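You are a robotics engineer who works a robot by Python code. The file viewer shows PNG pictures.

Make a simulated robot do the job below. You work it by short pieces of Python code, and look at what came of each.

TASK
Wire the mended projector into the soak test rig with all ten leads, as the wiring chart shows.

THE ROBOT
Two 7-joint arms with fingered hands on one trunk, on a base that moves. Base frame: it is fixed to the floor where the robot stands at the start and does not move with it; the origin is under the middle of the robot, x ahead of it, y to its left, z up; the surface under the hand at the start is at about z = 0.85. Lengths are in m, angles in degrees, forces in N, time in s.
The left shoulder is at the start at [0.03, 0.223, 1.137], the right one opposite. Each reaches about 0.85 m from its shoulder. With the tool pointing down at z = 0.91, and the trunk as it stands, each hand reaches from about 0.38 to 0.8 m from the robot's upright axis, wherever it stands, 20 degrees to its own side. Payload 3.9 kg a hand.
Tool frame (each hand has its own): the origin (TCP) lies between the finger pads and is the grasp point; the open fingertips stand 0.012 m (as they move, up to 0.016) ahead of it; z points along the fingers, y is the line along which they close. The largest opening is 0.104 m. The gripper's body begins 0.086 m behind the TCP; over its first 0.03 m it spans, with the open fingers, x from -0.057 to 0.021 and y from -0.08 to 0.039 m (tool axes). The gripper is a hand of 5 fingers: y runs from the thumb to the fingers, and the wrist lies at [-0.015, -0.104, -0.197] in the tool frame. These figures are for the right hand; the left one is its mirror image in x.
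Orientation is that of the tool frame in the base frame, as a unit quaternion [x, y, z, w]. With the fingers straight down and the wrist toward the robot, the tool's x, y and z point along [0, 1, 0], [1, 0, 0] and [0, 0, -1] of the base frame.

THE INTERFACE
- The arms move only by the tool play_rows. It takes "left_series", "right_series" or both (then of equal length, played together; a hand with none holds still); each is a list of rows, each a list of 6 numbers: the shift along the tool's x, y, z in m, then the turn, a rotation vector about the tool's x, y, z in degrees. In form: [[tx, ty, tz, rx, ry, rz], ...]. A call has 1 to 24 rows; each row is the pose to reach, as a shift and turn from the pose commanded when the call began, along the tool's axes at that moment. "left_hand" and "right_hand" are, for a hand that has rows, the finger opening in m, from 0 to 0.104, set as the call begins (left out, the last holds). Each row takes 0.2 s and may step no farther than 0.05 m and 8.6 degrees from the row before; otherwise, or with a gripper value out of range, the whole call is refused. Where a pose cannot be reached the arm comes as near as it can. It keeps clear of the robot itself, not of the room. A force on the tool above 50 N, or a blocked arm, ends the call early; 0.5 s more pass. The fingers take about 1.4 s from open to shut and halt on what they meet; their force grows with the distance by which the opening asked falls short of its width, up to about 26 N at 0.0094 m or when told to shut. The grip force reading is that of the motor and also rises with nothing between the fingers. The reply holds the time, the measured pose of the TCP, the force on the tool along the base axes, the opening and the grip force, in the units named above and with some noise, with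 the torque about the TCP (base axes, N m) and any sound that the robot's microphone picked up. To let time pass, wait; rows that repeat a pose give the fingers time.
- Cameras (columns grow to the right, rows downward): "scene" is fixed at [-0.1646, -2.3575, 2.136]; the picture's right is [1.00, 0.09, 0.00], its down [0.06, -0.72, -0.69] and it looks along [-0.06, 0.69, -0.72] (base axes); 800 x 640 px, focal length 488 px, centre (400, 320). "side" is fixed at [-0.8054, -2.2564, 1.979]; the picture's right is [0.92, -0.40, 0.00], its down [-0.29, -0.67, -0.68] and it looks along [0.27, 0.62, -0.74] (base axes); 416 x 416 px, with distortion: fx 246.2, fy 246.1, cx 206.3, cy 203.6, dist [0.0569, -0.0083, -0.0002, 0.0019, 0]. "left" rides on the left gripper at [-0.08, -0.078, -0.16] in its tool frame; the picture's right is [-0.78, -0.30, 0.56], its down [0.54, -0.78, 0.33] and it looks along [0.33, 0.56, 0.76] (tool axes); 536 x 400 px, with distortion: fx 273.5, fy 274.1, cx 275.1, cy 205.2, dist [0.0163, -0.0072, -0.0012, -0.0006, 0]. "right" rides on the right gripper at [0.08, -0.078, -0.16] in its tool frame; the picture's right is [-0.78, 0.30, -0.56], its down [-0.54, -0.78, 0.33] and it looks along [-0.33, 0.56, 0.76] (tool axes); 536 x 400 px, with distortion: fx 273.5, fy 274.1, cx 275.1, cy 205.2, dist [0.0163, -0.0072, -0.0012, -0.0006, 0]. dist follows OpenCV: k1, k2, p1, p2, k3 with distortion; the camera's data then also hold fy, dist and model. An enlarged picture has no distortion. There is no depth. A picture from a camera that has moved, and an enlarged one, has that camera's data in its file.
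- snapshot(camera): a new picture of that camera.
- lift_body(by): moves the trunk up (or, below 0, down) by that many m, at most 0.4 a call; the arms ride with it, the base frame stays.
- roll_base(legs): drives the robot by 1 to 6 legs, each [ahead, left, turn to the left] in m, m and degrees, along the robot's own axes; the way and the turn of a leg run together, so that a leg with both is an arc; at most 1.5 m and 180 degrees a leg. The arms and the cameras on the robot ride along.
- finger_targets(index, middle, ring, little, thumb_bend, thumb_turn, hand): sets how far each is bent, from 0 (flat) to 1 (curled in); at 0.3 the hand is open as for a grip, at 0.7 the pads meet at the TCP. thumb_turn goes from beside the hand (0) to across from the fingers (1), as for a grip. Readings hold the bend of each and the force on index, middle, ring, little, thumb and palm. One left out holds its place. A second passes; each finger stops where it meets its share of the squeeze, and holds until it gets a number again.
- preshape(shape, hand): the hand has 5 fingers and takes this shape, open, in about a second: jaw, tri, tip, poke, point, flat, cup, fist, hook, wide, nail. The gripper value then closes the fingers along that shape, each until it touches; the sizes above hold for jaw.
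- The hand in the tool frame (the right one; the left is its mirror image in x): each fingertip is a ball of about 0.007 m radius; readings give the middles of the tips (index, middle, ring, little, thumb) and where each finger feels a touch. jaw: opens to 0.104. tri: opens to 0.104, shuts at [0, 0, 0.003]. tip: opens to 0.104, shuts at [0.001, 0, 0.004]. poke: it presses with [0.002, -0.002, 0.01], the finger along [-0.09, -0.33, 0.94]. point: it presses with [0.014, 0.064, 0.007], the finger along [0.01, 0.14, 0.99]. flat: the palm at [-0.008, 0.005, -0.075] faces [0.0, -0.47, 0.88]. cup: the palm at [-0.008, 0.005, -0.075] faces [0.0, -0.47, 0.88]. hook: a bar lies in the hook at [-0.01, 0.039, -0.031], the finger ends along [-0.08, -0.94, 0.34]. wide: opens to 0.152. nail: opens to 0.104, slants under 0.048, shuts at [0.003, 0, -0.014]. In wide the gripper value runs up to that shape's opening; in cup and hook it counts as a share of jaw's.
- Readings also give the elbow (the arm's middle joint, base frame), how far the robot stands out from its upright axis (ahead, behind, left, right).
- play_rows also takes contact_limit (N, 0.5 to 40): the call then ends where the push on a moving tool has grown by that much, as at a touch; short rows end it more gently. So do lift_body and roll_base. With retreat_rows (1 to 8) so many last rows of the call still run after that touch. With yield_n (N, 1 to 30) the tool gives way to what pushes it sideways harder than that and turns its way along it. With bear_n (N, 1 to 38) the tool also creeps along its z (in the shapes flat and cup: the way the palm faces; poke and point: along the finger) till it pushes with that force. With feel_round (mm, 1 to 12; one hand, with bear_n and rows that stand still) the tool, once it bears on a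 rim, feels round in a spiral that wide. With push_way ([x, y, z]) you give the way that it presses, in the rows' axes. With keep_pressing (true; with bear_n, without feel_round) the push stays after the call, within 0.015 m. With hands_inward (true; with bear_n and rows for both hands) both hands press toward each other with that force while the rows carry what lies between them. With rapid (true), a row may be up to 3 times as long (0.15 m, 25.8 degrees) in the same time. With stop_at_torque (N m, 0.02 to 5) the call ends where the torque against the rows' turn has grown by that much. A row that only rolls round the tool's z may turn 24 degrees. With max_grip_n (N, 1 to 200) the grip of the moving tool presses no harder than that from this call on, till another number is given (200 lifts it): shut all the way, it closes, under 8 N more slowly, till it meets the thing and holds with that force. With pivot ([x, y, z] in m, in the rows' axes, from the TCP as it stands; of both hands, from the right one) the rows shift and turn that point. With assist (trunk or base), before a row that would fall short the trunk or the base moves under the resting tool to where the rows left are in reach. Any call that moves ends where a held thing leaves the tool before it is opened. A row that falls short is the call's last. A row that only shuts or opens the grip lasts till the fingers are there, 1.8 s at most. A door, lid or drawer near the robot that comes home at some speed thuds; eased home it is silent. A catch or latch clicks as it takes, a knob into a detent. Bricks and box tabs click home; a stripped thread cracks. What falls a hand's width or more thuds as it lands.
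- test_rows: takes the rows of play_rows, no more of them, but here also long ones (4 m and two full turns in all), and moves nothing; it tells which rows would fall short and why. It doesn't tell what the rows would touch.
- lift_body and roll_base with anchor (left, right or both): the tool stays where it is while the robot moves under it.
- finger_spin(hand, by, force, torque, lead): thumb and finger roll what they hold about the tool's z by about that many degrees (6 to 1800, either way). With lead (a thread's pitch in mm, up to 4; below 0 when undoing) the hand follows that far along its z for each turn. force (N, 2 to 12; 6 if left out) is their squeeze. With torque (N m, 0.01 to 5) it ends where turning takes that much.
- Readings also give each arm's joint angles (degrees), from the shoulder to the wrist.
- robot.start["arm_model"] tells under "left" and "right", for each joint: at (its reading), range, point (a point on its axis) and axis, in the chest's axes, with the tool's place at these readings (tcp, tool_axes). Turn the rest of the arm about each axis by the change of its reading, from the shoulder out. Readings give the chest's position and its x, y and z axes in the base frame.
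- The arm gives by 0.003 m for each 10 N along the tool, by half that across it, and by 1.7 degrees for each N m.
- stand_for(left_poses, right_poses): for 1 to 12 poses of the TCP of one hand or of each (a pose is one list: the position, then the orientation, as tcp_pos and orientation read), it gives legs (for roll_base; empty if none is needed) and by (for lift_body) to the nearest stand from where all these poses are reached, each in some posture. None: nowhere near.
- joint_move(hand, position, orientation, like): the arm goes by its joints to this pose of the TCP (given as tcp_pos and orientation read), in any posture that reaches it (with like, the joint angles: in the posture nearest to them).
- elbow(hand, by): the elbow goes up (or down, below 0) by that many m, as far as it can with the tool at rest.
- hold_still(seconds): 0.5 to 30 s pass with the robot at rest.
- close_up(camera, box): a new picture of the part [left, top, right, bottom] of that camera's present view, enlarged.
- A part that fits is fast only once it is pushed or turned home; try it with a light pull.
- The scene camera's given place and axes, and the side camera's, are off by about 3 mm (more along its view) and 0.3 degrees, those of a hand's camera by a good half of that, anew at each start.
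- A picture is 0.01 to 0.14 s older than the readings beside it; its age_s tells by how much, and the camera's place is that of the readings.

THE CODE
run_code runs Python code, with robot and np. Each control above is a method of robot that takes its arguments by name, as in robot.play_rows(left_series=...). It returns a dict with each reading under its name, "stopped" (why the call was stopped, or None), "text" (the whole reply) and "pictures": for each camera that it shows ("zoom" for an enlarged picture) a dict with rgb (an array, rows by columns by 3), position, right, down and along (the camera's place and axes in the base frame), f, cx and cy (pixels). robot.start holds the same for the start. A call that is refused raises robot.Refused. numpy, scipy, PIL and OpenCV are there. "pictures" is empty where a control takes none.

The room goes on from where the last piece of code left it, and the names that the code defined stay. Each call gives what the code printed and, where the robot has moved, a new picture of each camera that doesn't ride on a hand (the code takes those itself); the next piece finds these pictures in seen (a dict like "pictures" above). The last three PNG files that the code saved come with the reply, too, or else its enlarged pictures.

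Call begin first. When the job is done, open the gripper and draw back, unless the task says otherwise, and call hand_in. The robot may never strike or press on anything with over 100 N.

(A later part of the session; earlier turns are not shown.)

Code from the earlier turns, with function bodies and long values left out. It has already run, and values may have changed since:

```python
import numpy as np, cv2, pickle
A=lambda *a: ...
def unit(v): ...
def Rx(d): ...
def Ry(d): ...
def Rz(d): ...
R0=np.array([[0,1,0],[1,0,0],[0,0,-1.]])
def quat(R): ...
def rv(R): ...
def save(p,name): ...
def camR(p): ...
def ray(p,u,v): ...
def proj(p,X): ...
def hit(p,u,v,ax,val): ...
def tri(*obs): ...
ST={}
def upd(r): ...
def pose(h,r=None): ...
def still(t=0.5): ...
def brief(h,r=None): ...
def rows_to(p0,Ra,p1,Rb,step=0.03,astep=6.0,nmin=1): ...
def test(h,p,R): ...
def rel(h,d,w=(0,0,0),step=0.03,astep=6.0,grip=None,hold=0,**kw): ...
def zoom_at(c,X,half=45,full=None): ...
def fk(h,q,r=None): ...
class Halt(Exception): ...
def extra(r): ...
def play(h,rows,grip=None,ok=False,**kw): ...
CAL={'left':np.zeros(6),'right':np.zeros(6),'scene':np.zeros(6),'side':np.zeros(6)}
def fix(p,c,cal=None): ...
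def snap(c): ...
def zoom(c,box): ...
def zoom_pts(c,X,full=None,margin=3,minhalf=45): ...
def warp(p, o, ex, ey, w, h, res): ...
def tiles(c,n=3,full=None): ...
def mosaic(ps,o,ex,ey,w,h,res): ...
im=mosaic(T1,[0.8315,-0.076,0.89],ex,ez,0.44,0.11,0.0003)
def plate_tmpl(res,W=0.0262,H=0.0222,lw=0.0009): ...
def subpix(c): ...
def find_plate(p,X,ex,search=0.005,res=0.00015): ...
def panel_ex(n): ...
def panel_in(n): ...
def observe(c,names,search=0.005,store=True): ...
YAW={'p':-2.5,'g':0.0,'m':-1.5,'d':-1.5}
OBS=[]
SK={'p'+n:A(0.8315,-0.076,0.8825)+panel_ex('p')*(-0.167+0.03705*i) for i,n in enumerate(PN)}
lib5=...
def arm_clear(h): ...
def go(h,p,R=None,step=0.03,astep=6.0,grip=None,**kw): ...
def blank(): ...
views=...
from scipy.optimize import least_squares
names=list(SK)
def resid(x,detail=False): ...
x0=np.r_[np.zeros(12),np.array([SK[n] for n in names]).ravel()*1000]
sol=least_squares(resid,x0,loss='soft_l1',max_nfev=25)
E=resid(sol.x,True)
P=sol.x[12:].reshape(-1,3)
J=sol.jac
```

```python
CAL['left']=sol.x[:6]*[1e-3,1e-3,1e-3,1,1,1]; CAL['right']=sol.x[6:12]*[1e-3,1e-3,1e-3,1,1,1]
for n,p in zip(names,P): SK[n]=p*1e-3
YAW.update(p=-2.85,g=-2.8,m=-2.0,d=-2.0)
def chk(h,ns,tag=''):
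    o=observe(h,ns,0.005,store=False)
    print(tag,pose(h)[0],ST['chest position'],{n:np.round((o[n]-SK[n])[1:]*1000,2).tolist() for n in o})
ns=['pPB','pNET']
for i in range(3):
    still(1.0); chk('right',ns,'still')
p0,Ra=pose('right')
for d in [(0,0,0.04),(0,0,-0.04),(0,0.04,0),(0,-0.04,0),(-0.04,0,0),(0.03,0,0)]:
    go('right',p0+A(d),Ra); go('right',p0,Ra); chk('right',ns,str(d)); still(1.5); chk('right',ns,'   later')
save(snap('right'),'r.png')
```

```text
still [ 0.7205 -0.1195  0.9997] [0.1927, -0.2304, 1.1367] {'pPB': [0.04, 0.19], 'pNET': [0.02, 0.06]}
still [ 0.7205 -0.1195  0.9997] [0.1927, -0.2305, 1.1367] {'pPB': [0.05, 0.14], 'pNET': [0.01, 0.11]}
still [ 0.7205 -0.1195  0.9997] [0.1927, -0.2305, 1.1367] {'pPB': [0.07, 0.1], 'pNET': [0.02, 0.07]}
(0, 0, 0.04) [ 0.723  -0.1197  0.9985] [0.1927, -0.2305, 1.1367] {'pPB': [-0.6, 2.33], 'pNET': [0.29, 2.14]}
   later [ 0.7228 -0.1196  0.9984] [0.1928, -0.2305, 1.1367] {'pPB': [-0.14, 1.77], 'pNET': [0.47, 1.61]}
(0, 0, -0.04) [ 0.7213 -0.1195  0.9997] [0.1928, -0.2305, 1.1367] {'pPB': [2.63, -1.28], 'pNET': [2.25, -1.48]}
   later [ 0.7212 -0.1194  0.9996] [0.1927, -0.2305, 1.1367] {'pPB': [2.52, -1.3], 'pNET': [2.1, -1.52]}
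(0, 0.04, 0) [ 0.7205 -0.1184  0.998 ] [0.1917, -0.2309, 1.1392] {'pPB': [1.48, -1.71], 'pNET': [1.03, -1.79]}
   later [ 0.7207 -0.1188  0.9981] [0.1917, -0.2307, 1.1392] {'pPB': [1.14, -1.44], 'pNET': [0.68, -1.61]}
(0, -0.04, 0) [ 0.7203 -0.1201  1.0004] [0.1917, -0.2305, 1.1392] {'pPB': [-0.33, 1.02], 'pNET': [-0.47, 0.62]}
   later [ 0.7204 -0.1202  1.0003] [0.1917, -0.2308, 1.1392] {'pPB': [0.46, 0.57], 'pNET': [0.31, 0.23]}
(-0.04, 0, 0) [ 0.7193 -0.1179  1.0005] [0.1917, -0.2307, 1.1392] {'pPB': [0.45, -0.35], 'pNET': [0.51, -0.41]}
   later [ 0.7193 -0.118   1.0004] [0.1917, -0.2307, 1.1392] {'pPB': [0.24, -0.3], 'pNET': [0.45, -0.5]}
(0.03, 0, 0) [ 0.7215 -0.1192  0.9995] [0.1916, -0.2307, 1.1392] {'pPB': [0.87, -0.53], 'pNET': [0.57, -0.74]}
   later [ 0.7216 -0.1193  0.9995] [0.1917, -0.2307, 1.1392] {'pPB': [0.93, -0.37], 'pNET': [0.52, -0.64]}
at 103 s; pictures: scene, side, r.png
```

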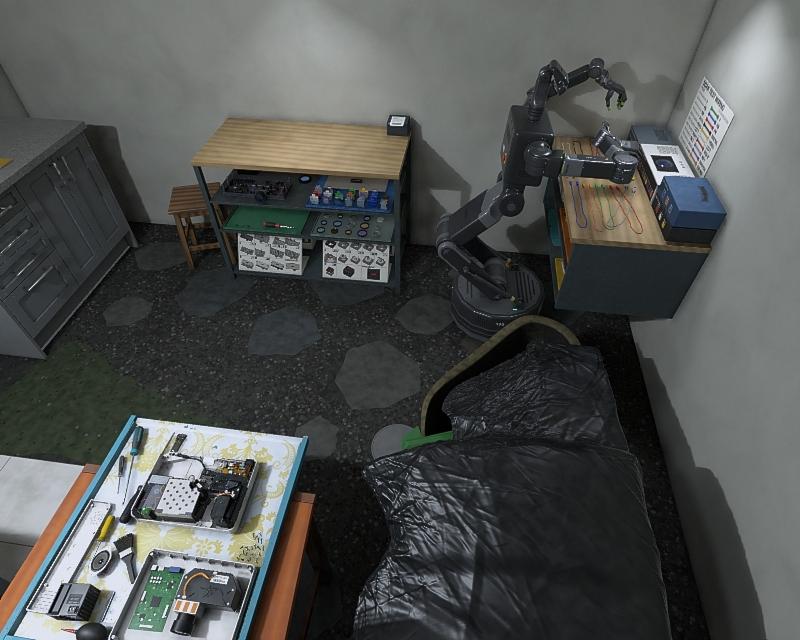

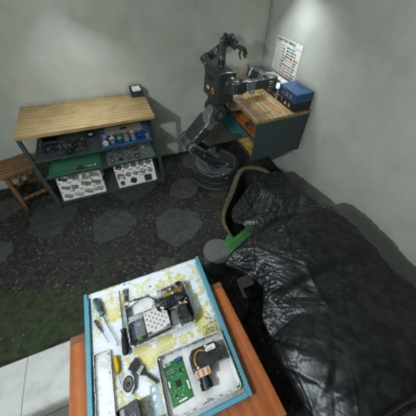

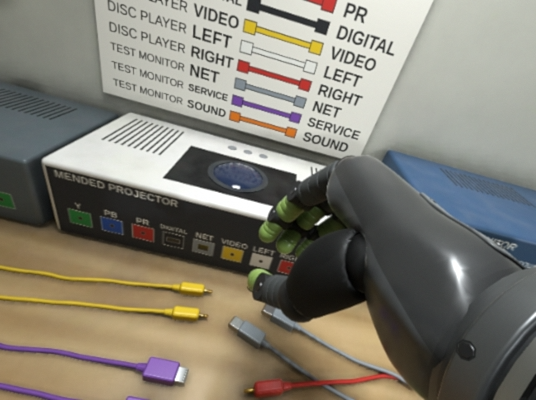

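```python
Rd=Ry(15)@Rx(10)@R0
print(test('right',[0.66,-0.40,1.08],Rd).split('\n')[0])
go('right',[0.66,-0.25,1.06],R0); go('right',[0.68,-0.42,1.06],Rd); still()
TR=tiles('right',4); save(TR[0],'r.png')
Rdl=Ry(15)@Rx(-10)@R0
print(test('left',[0.68,0.18,1.06],Rdl).split('\n')[0])
go('left',[0.68,0.18,1.06],Rdl); still()
TL=tiles('left',4)
a=mosaic(TR,[0.64,-0.33,0.854],[0,-1,0],[-1,0,0],0.5,0.46,0.0004); save(a,'a.png')
b=mosaic(TL,[0.64,0.14,0.854],[0,-1,0],[-1,0,0],0.56,0.46,0.0004); save(b,'b.png')
```

```text
every row is in reach
every row is in reach
  !! off by 0.0031 m 0.2 deg
at 109 s; pictures: scene, side, r.png, a.png, b.png
```

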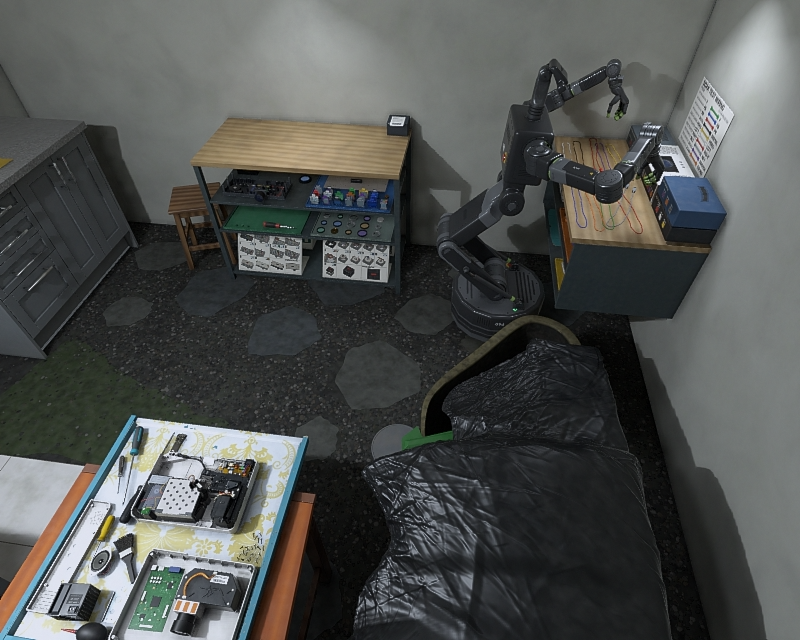

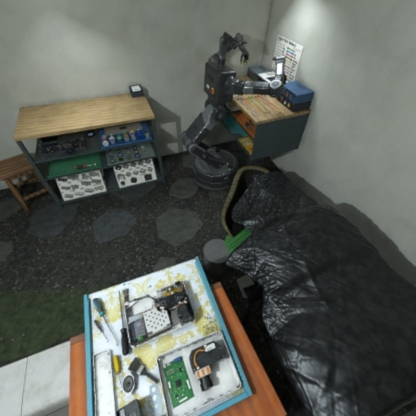

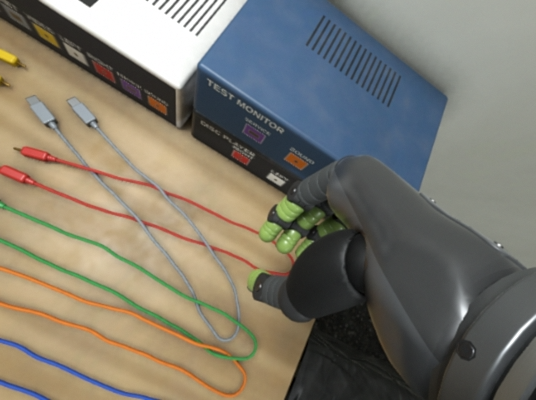

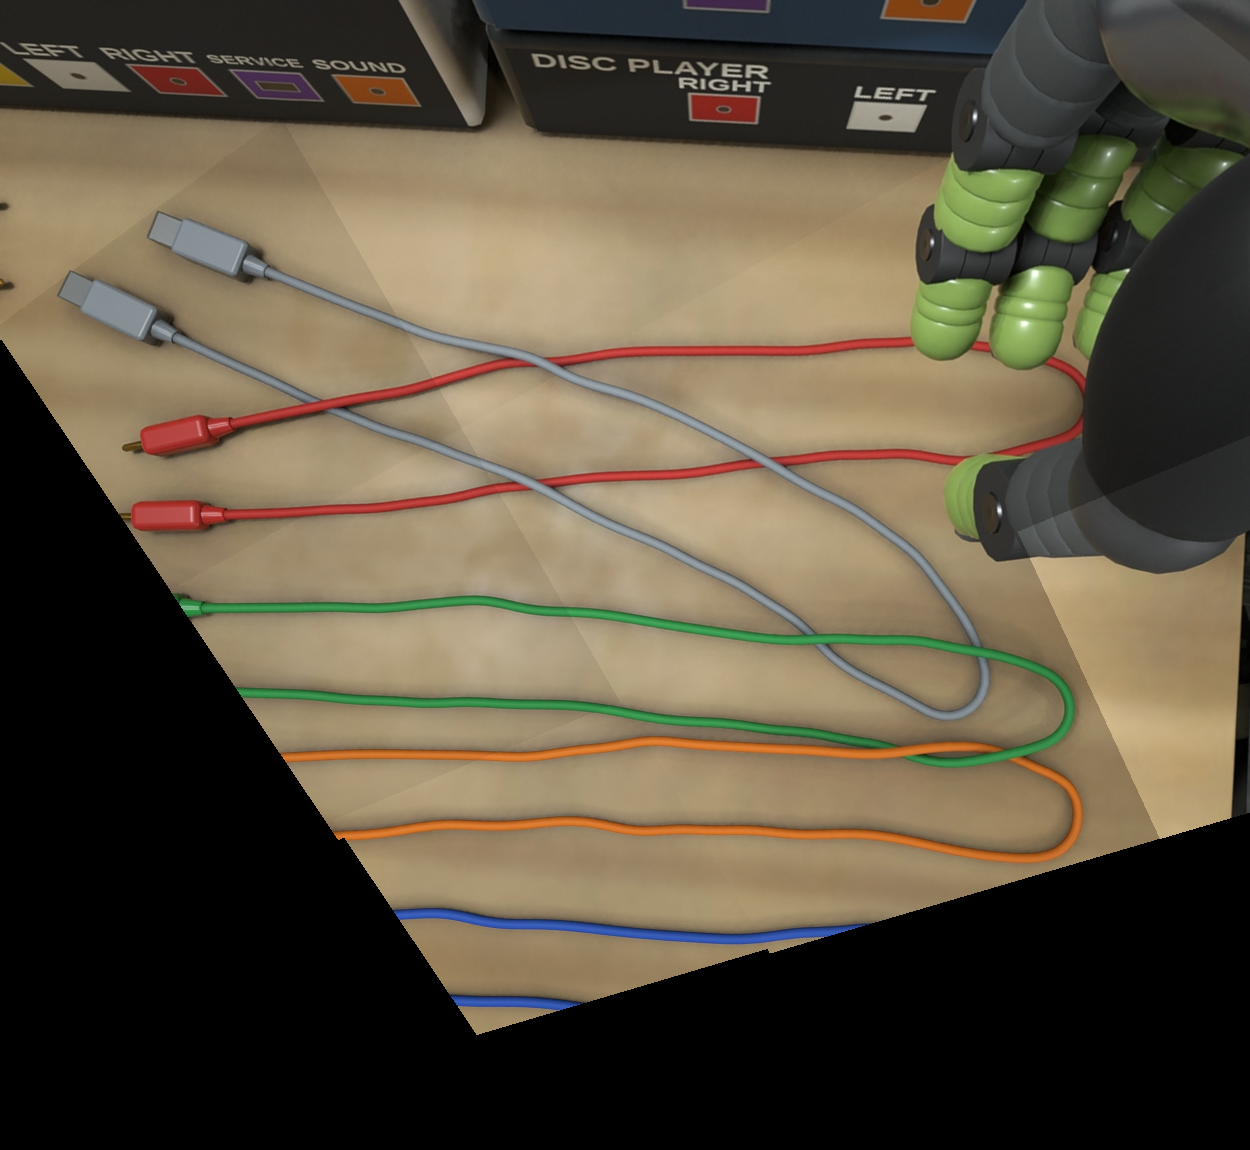

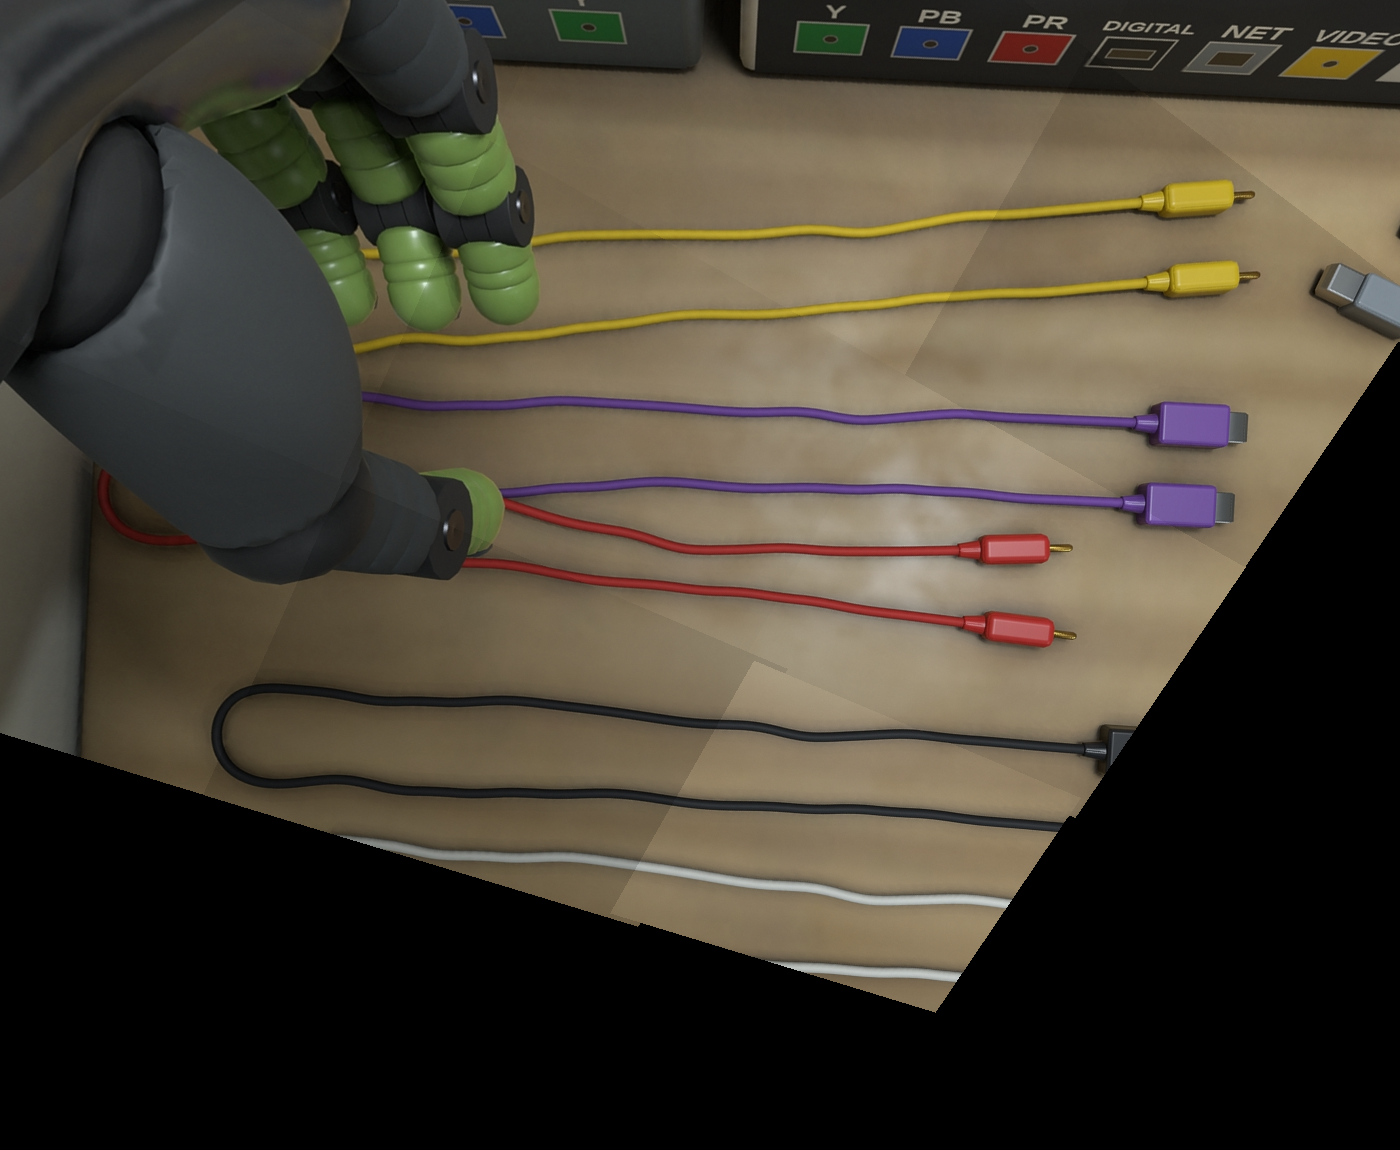

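```python
go('right',[0.64,-0.22,0.96],R0); still()
TA=tiles('right',4); save(TA[0],'r.png')
a=mosaic(TA,[0.63,-0.10,0.856],[0,-1,0],[-1,0,0],0.26,0.40,0.00028); save(a,'a.png')
brief('right'); print(arm_clear('right'))
```

```text
right p [ 0.6401 -0.2199  0.9617] rot [0.2 0.  0.2] F [0.6, -0.9, 0.1] T [0.01, -0.01, -0.01] gap 0.0194 gf 0.1 ff [0.0, 0.0, 0.0, 0.0, 0.1, 0.0] stop None
{'stack': 0.271, 'proj': 0.3, 'table': 0.266, 'lwall': 0.649, 'fwall': 0.453}
at 113 s; pictures: scene, side, r.png, a.png
```

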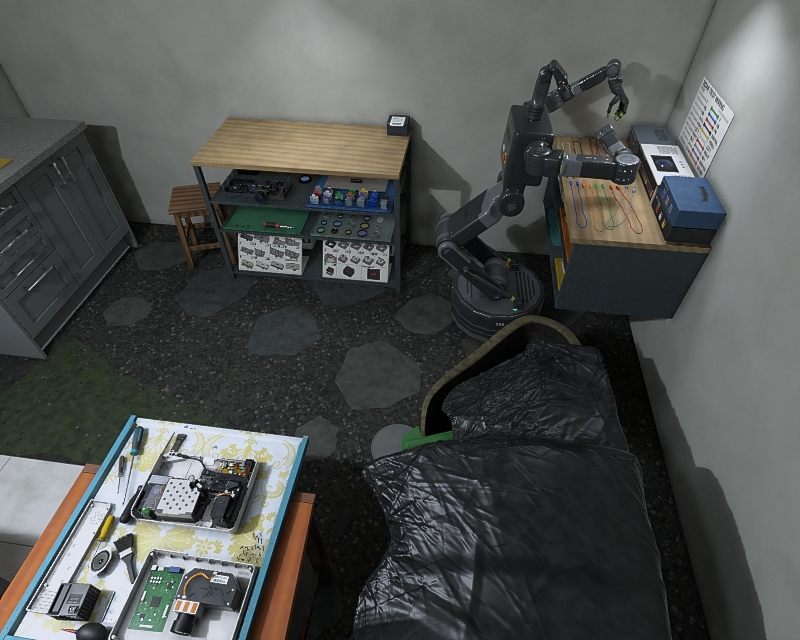

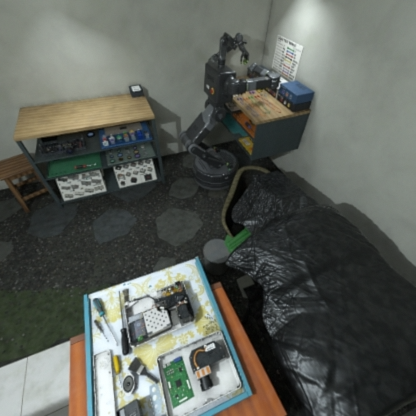

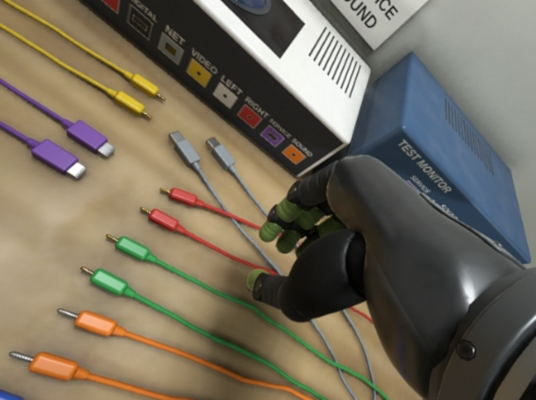

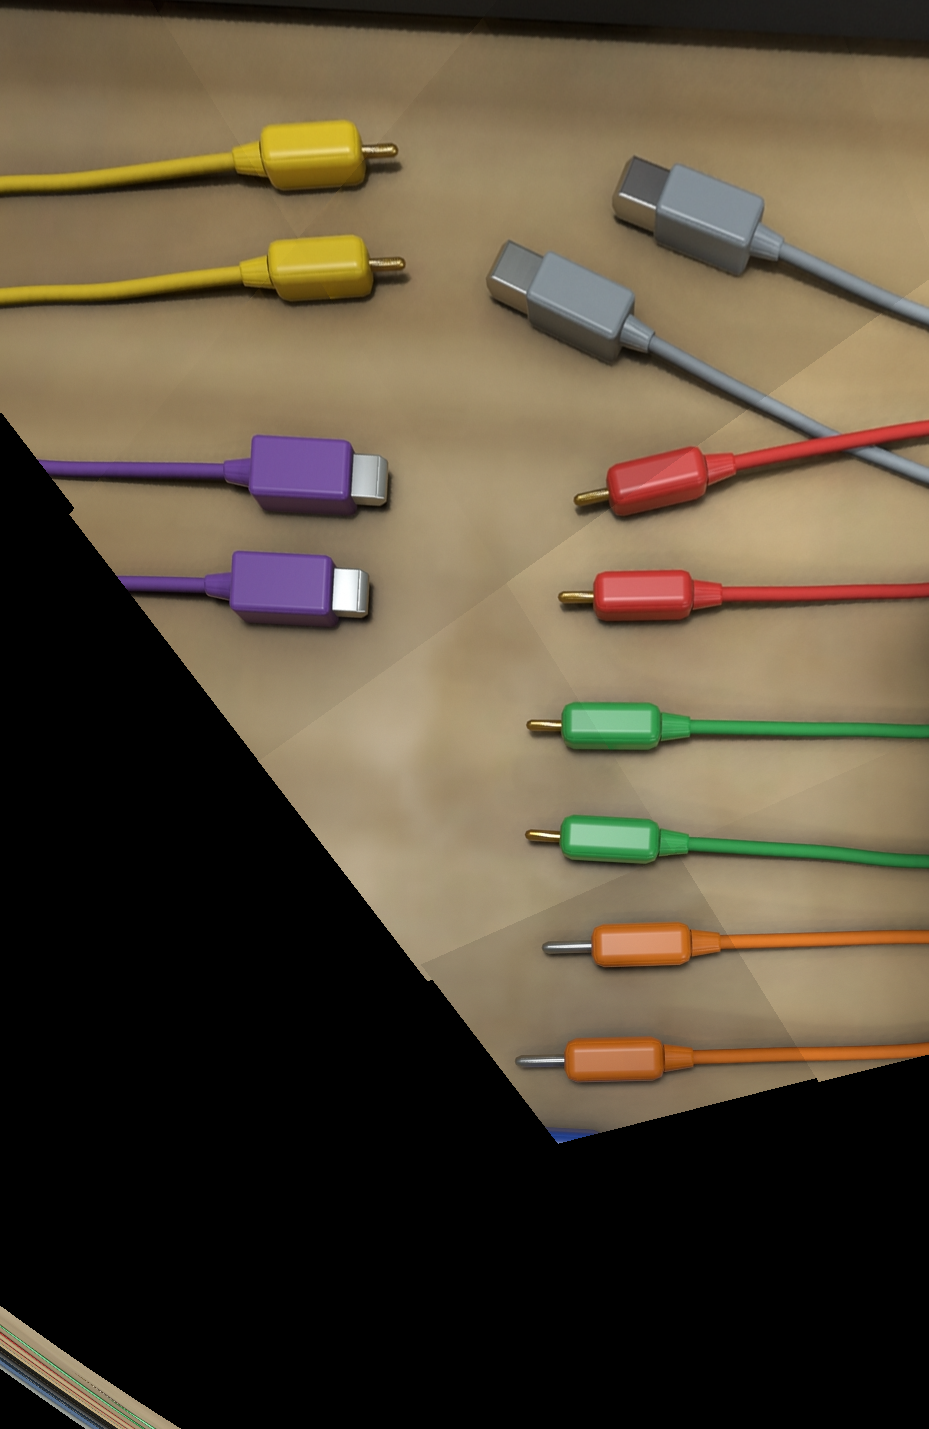

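```python
f=snap('right')
def grid(ims,n=2):
    ims=[np.asarray(i['rgb'] if isinstance(i,dict) else i) for i in ims]
    h=max(i.shape[0] for i in ims); w=max(i.shape[1] for i in ims)
    ims=[np.pad(i,((0,h-i.shape[0]),(0,w-i.shape[1]),(0,0))) for i in ims]
    while len(ims)%n: ims.append(np.zeros_like(ims[0]))
    return np.vstack([np.hstack(ims[i:i+n]) for i in range(0,len(ims),n)])
zs=[zoom('right',[155,115,245,182]),zoom('right',[28,112,122,182]),zoom('right',[70,230,160,297]),zoom('right',[5,300,115,382])]
save(grid(zs),'a.png')
go('right',[0.60,-0.13,0.93],Rz(55)@Ry(-20)@R0); still()
f=snap('right'); save(f,'r.png'); print(arm_clear('right'))
zs=[zoom_at('right',X,45,f) for X in ([0.695,-0.065,0.855],[0.565,-0.05,0.855],[0.62,0.005,0.855],[0.53,-0.05,0.855])]
save(grid(zs),'b.png')
```

```text
{'stack': 0.277, 'proj': 0.295, 'table': 0.2, 'lwall': 0.65, 'fwall': 0.479}
at 116 s; pictures: scene, side, a.png, r.png, b.png
```

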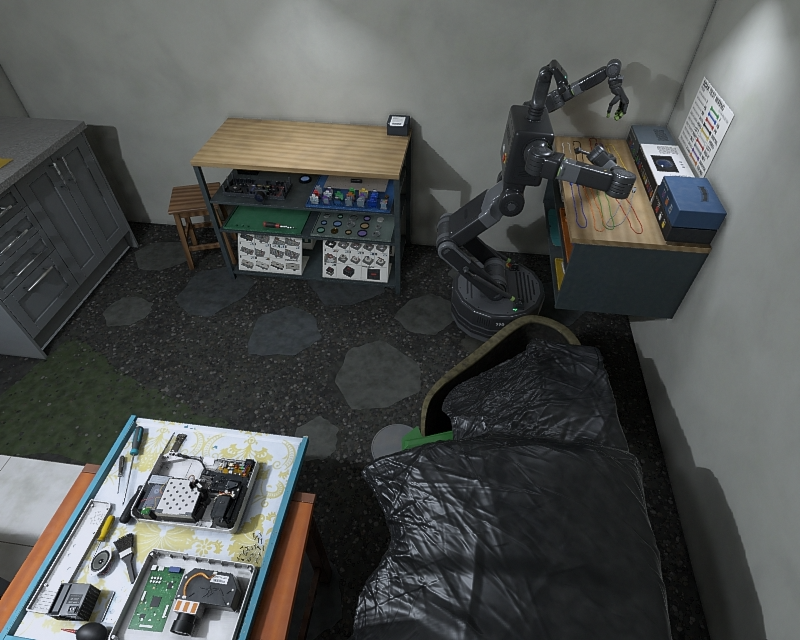

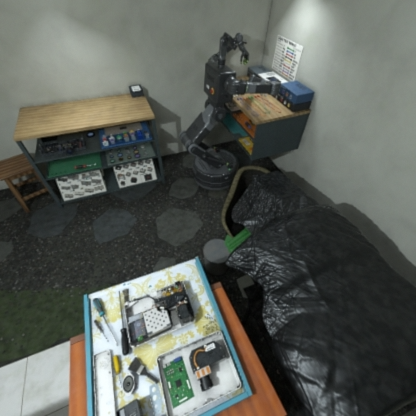

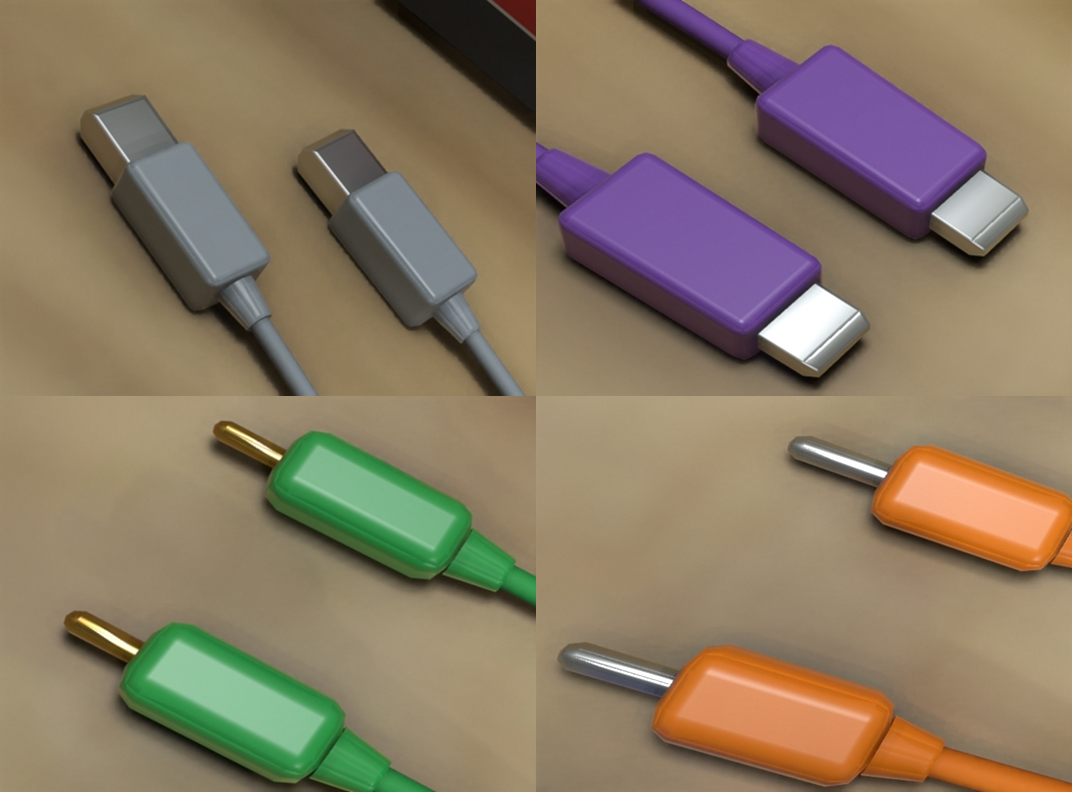

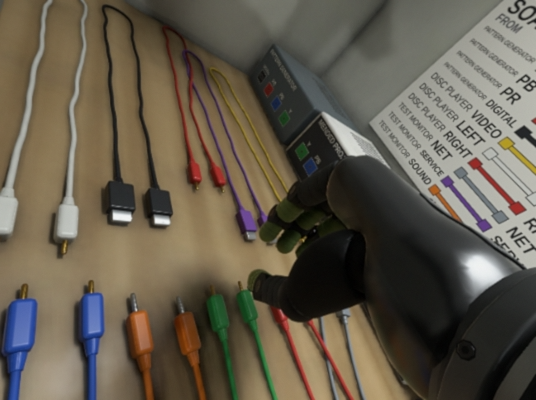

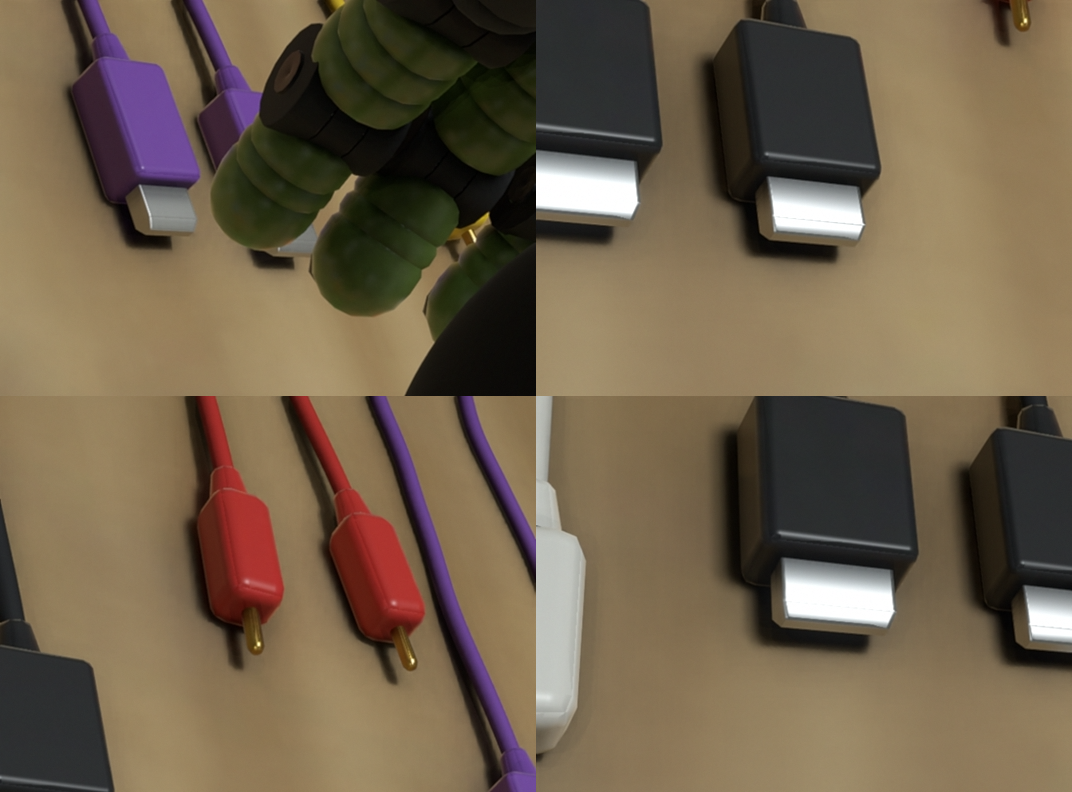

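```python
go('right',[0.62,-0.20,1.0],R0)
for sh in ['tri','tip','nail']:
    r=upd(robot.preshape(shape=sh,hand='right'))
    for g in [0.03,0.012]:
        play('right',[[0]*6]*2,g); print(sh,g,ST['right_finger_gap'],ST['right_bend'],ST['right_fingertips'])
def Rplug(h,yaw,th,roll=0):
    # hand orientation for a plug that points along heading yaw; th = lean of the hand back along the cord
    B=Rz(-90)@R0 if h=='right' else Rz(90)@R0
    return Rz(yaw)@Ry(-th)@Rx(roll)@B
for th in [12,25,35]:
  for h,ys in [('right',[0.09,-0.06,-0.24,-0.37,-0.49]),('left',[0.315,0.18,0.09,-0.06,-0.24,-0.37,-0.49])]:
    out=[]
    for y in ys:
        s=robot.stand_for(**{h+'_poses':[[0.81+0.05*y,y,0.883]+quat(Rplug(h,-2.8,th))]})
        out.append((y,s.get('legs'),s.get('by')))
    print(th,h,out)
```

```text
tri 0.03 0.0296 [0.58, 0.58, 0.95, 0.96, 0.59, 1.0] [[0.0092, 0.022, 0.0041], [-0.0093, 0.0215, 0.0035], [-0.0251, -0.0068, -0.0542], [-0.0369, -0.008, -0.0618], [0.0002, -0.0228, 0.0029]]
tri 0.012 0.0124 [0.65, 0.66, 0.95, 0.96, 0.65, 1.0] [[0.0092, 0.0133, 0.0036], [-0.0091, 0.0125, 0.0033], [-0.0251, -0.0068, -0.0542], [-0.0357, -0.0083, -0.0623], [0.0003, -0.0134, 0.0031]]
tip 0.03 0.031 [0.59, 0.93, 0.95, 0.96, 0.58, 1.0] [[-0.0001, 0.0215, 0.0039], [-0.0087, -0.0042, -0.0471], [-0.0251, -0.0068, -0.0542], [-0.0357, -0.0083, -0.0623], [-0.0001, -0.0227, 0.0033]]
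tip 0.012 0.0107 [0.67, 0.93, 0.95, 0.97, 0.66, 1.0] [[0.0005, 0.0108, 0.0045], [-0.0087, -0.0042, -0.0471], [-0.0242, -0.0076, -0.0557], [-0.0357, -0.0083, -0.0623], [0.0003, -0.0115, 0.0035]]
nail 0.03 0.0291 [0.7, 0.93, 0.95, 0.96, 0.5, 1.0] [[0.0022, 0.022, -0.0127], [-0.0087, -0.0042, -0.0471], [-0.0247, -0.0072, -0.055], [-0.0359, -0.008, -0.0607], [0.0015, -0.0234, -0.0158]]
nail 0.012 0.011 [0.73, 0.93, 0.95, 0.96, 0.5, 1.0] [[0.0029, 0.0131, -0.0133], [-0.0087, -0.0042, -0.0471], [-0.0247, -0.0072, -0.055], [-0.0353, -0.0079, -0.0618], [0.0024, -0.0138, -0.0151]]
12 right [(0.09, [[0.15, 0.3, 0.0], [0.0, 0.0, 15.0]], 0.0), (-0.06, [[0.15, 0.225, 0.0]], 0.0), (-0.24, [[0.075, 0.075, 0.0]], 0.0), (-0.37, [[0.075, 0.0, 0.0]], 0.0), (-0.49, [], -0.1)]
12 left [(0.315, [[0.075, 0.075, 0.0]], 0.0), (0.18, [], -0.1), (0.09, [], -0.1), (-0.06, [], -0.1), (-0.24, [[0.075, -0.075, 0.0]], -0.1), (-0.37, [[0.075, -0.15, 0.0]], -0.1), (-0.49, [[0.15, -0.15, 0.0], [0.0, 0.0, -30.0]], 0.1)]
25 right [(0.09, [[0.15, 0.3, 0.0]], 0.0), (-0.06, [[0.15, 0.15, 0.0]], 0.0), (-0.24, [[0.075, 0.075, 0.0]], 0.0), (-0.37, [], -0.1), (-0.49, [], 0.0)]
25 left [(0.315, [[0.075, 0.0, 0.0]], 0.0), (0.18, [], 0.0), (0.09, [], 0.0), (-0.06, [], 0.0), (-0.24, [[0.0, -0.075, 0.0]], -0.1), (-0.37, [[0.0, -0.15, 0.0]], -0.2), (-0.49, [[0.0, -0.15, 0.0], [0.0, 0.0, -30.0]], -0.1)]
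35 right [(0.09, [[0.15, 0.3, 0.0]], 0.0), (-0.06, [[0.15, 0.15, 0.0]], 0.0), (-0.24, [[0.075, 0.0, 0.0]], 0.0), (-0.37, [], 0.0), (-0.49, [], 0.0)]
35 left [(0.315, [], -0.1), (0.18, [], 0.0), (0.09, [], 0.0), (-0.06, [], -0.1), (-0.24, [], -0.2), (-0.37, [[0.0, -0.15, 0.0]], -0.1), (-0.49, [[0.0, -0.15, 0.0], [0.0, 0.0, -15.0]], -0.2)]
at 134 s; pictures: scene, side
```

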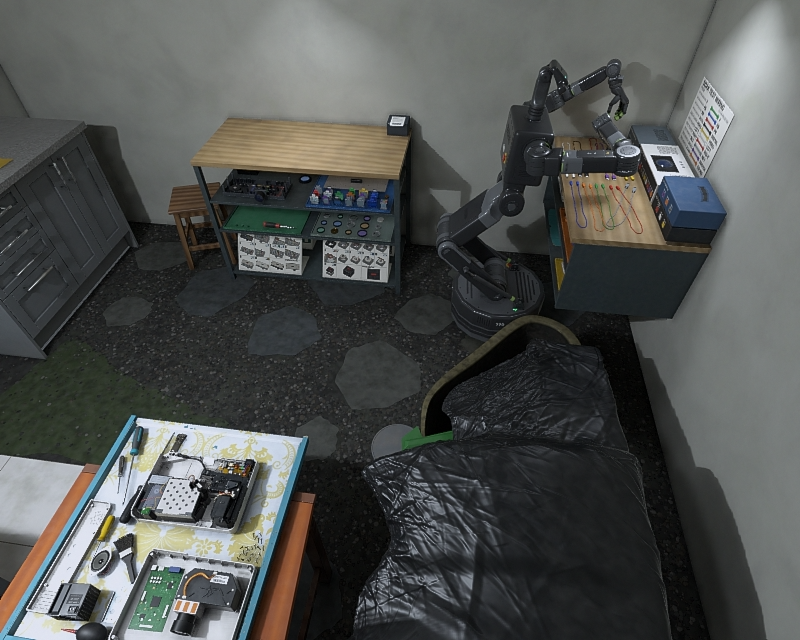

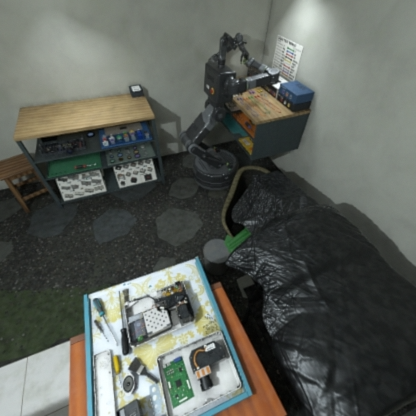

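```python
lib6=r'''
def grid(ims,n=2):
    ims=[np.asarray(i['rgb'] if isinstance(i,dict) else i) for i in ims]
    h=max(i.shape[0] for i in ims); w=max(i.shape[1] for i in ims)
    ims=[np.pad(i,((0,h-i.shape[0]),(0,w-i.shape[1]),(0,0))) for i in ims]
    while len(ims)%n: ims.append(np.zeros_like(ims[0]))
    return np.vstack([np.hstack(ims[i:i+n]) for i in range(0,len(ims),n)])
def Rplug(h,yaw,th,roll=0):
    B=Rz(-90)@R0 if h=='right' else Rz(90)@R0
    return Rz(yaw)@Rx(roll)@Ry(-th)@B
CAMP={'right':A(0.08,-0.078,-0.16),'left':A(-0.08,-0.078,-0.16)}
def ticks(im,res,step=0.01,col=(255,255,0)):
    im=np.ascontiguousarray(im); H,W=im.shape[:2]; cx,cy=(W-1)/2,(H-1)/2
    for i in range(-40,41):
        for j in range(-40,41):
            x,y=int(round(cx+i*step/res)),int(round(cy+j*step/res))
            if 0<=x<W and 0<=y<H: cv2.circle(im,(x,y),3 if i==j==0 else 1,(255,0,0) if i==0 or j==0 else col,-1)
    return im
'''
open('lib6.py','w').write(lib6); exec(lib6)
upd(robot.preshape(shape='tip',hand='right')); play('right',[[0]*6]*2,0.012)
upd(robot.preshape(shape='tip',hand='left')); play('left',[[0]*6]*2,0.012)
r=upd(robot.roll_base(legs=[[0.04,0,0]],contact_limit=10)); print(extra(r),ST['robot x, y, heading'])
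print(test('right',[0.70,-0.32,0.98],Rplug('right',0,30)))
go('right',[0.68,-0.30,1.0],Rplug('right',45,30)); print(ST['right_joint angles'],ST['right_elbow'])
go('right',[0.70,-0.32,0.98],Rplug('right',0,30)); print(ST['right_joint angles'],ST['right_elbow'],arm_clear('right'))
Rl=Rz(-60)@Ry(-35)@R0
print(test('left',[0.72,-0.05,0.98],Rl))
```

```text
[0.2366, -0.2322, 0.0]
every row is in reach
right fingertips at the last pose, as now bent (base frame): [[0.704, -0.332, 0.975], [0.67, -0.317, 1.014], [0.652, -0.313, 1.013], [0.639, -0.312, 1.013], [0.703, -0.306, 0.975]]
[103.1, 30.9, -93.8, 130.6, -126.9, 101.6, -28.1] [0.5589, -0.6057, 1.1877]
[119.3, 10.0, -114.5, 109.5, -95.4, 104.1, 12.6] [0.5672, -0.492, 1.2697] {'stack': 0.228, 'proj': 0.26, 'table': 0.256, 'lwall': 0.63, 'fwall': 0.412}
every row is in reach
left fingertips at the last pose, as now bent (base frame): [[0.725, -0.063, 0.984], [0.713, -0.02, 1.016], [0.723, -0.006, 1.021], [0.731, 0.004, 1.026], [0.715, -0.042, 0.969]]
at 148 s; pictures: scene, side
```

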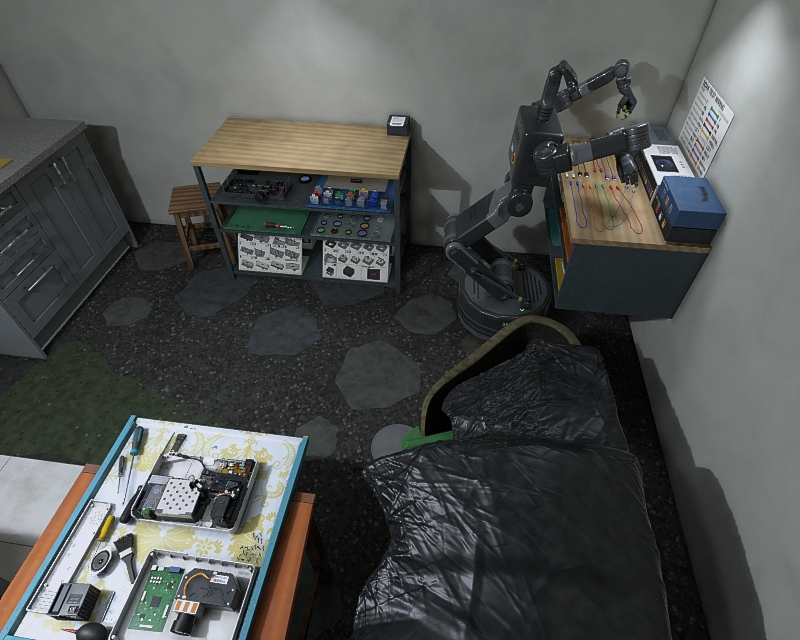

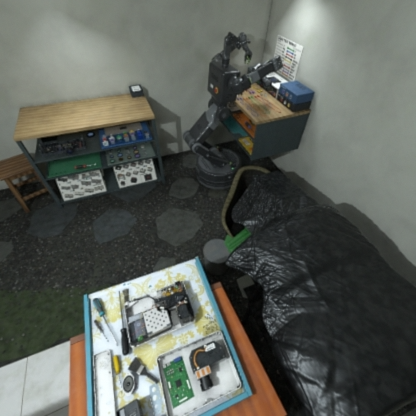

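```python
Rl=Rz(-75)@Ry(-35)@R0
print(test('left',[0.75,-0.08,0.93],Rl).split('\n')[0])
go('left',[0.72,0.05,1.02],Rz(-40)@Ry(-25)@R0); print(ST['left_joint angles'],ST['left_elbow'],arm_clear('left'))
go('left',[0.75,-0.08,0.93],Rl); print(ST['left_joint angles'],ST['left_elbow'],arm_clear('left'))
still(); f=snap('left'); save(f,'l.png'); print(f['position'])
p,R=pose('right')
z=zoom_pts('left',[p+A(a,0,b) for a in(-0.12,0.06) for b in(-0.03,0.12)],f)
im,_=warp(z,p,[-1,0,0],[0,0,-1],0.24,0.24,0.0003); save(ticks(im,0.0003),'a.png')
z=zoom_at('scene',p+A(0,0,0.08),67); save(z,'b.png')
```

```text
every row is in reach
[32.7, 71.3, -14.0, 115.5, 91.8, -50.0, -11.5] [0.3364, 0.2985, 1.0526] {'stack': 0.485, 'proj': 0.26, 'table': 0.215, 'lwall': 0.114, 'fwall': 0.393}
Traceback (most recent call last):
  File "code23", line 5, in <module>
    go('left',[0.75,-0.08,0.93],Rl); print(ST['left_joint angles'],ST['left_elbow'],arm_clear('left'))
    ~~^^^^^^^^^^^^^^^^^^^^^^^^^^^^^
Halt: left arm near table {'stack': 0.384, 'proj': 0.133, 'table': 0.102, 'lwall': 0.197, 'fwall': 0.309}
at 156 s; pictures: scene, side
```

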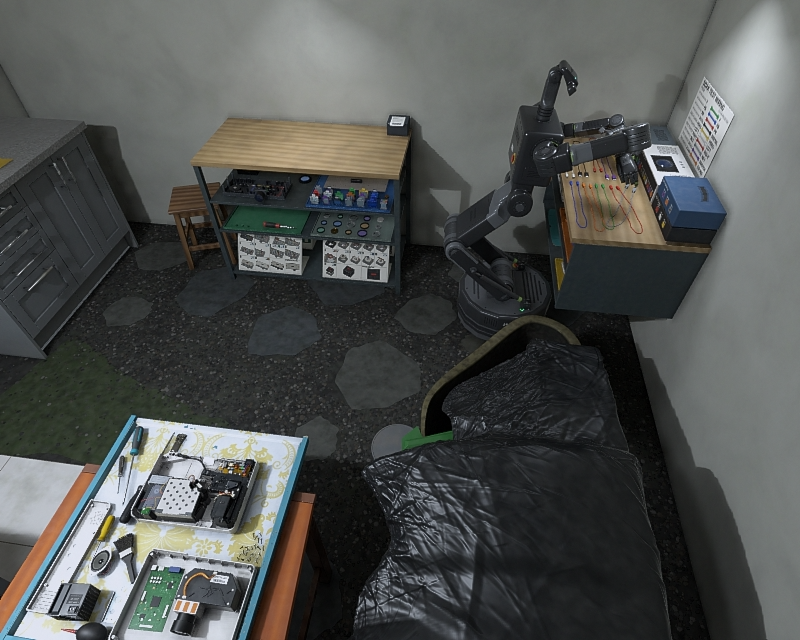

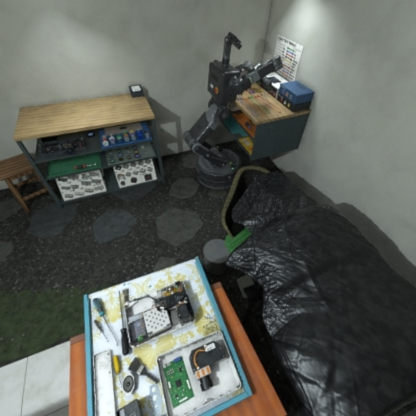

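```python
print(ST['left_elbow'],ST['left_joint angles']); brief('left')
r=upd(robot.elbow(hand='left',by=0.08)); print(extra(r),ST['left_elbow'],ST['left_joint angles'],arm_clear('left'))
still(); f=snap('left'); save(f,'l.png'); print(f['position'])
p,R=pose('right')
z=zoom_pts('left',[p+A(a,0,b) for a in(-0.12,0.06) for b in(-0.03,0.12)],f)
im,_=warp(z,p,[-1,0,0],[0,0,-1],0.24,0.24,0.0003); save(ticks(im,0.0003),'a.png')
z=zoom_at('scene',p+A(0,0,0.08),67); save(z,'b.png')
```

```text
[0.4204, 0.2145, 0.955] [39.4, 44.6, -23.0, 95.1, 107.0, -62.9, -51.9]
left p [ 0.7469 -0.0614  0.9437] rot [-20.9 -28.9 -67.8] F [-1.1, 0.2, 0.3] T [0.0, 0.0, -0.05] gap 0.0121 gf 0.1 ff [0.0, 0.0, 0.0, 0.1, 0.0, 0.0] stop None
 [0.4229, 0.2601, 1.0285] [55.2, 57.7, -52.1, 95.0, 127.7, -47.1, -61.9] {'stack': 0.384, 'proj': 0.134, 'table': 0.179, 'lwall': 0.154, 'fwall': 0.31}
[0.6212 0.0565 1.0296]
at 158 s; pictures: scene, side, l.png, a.png, b.png
```

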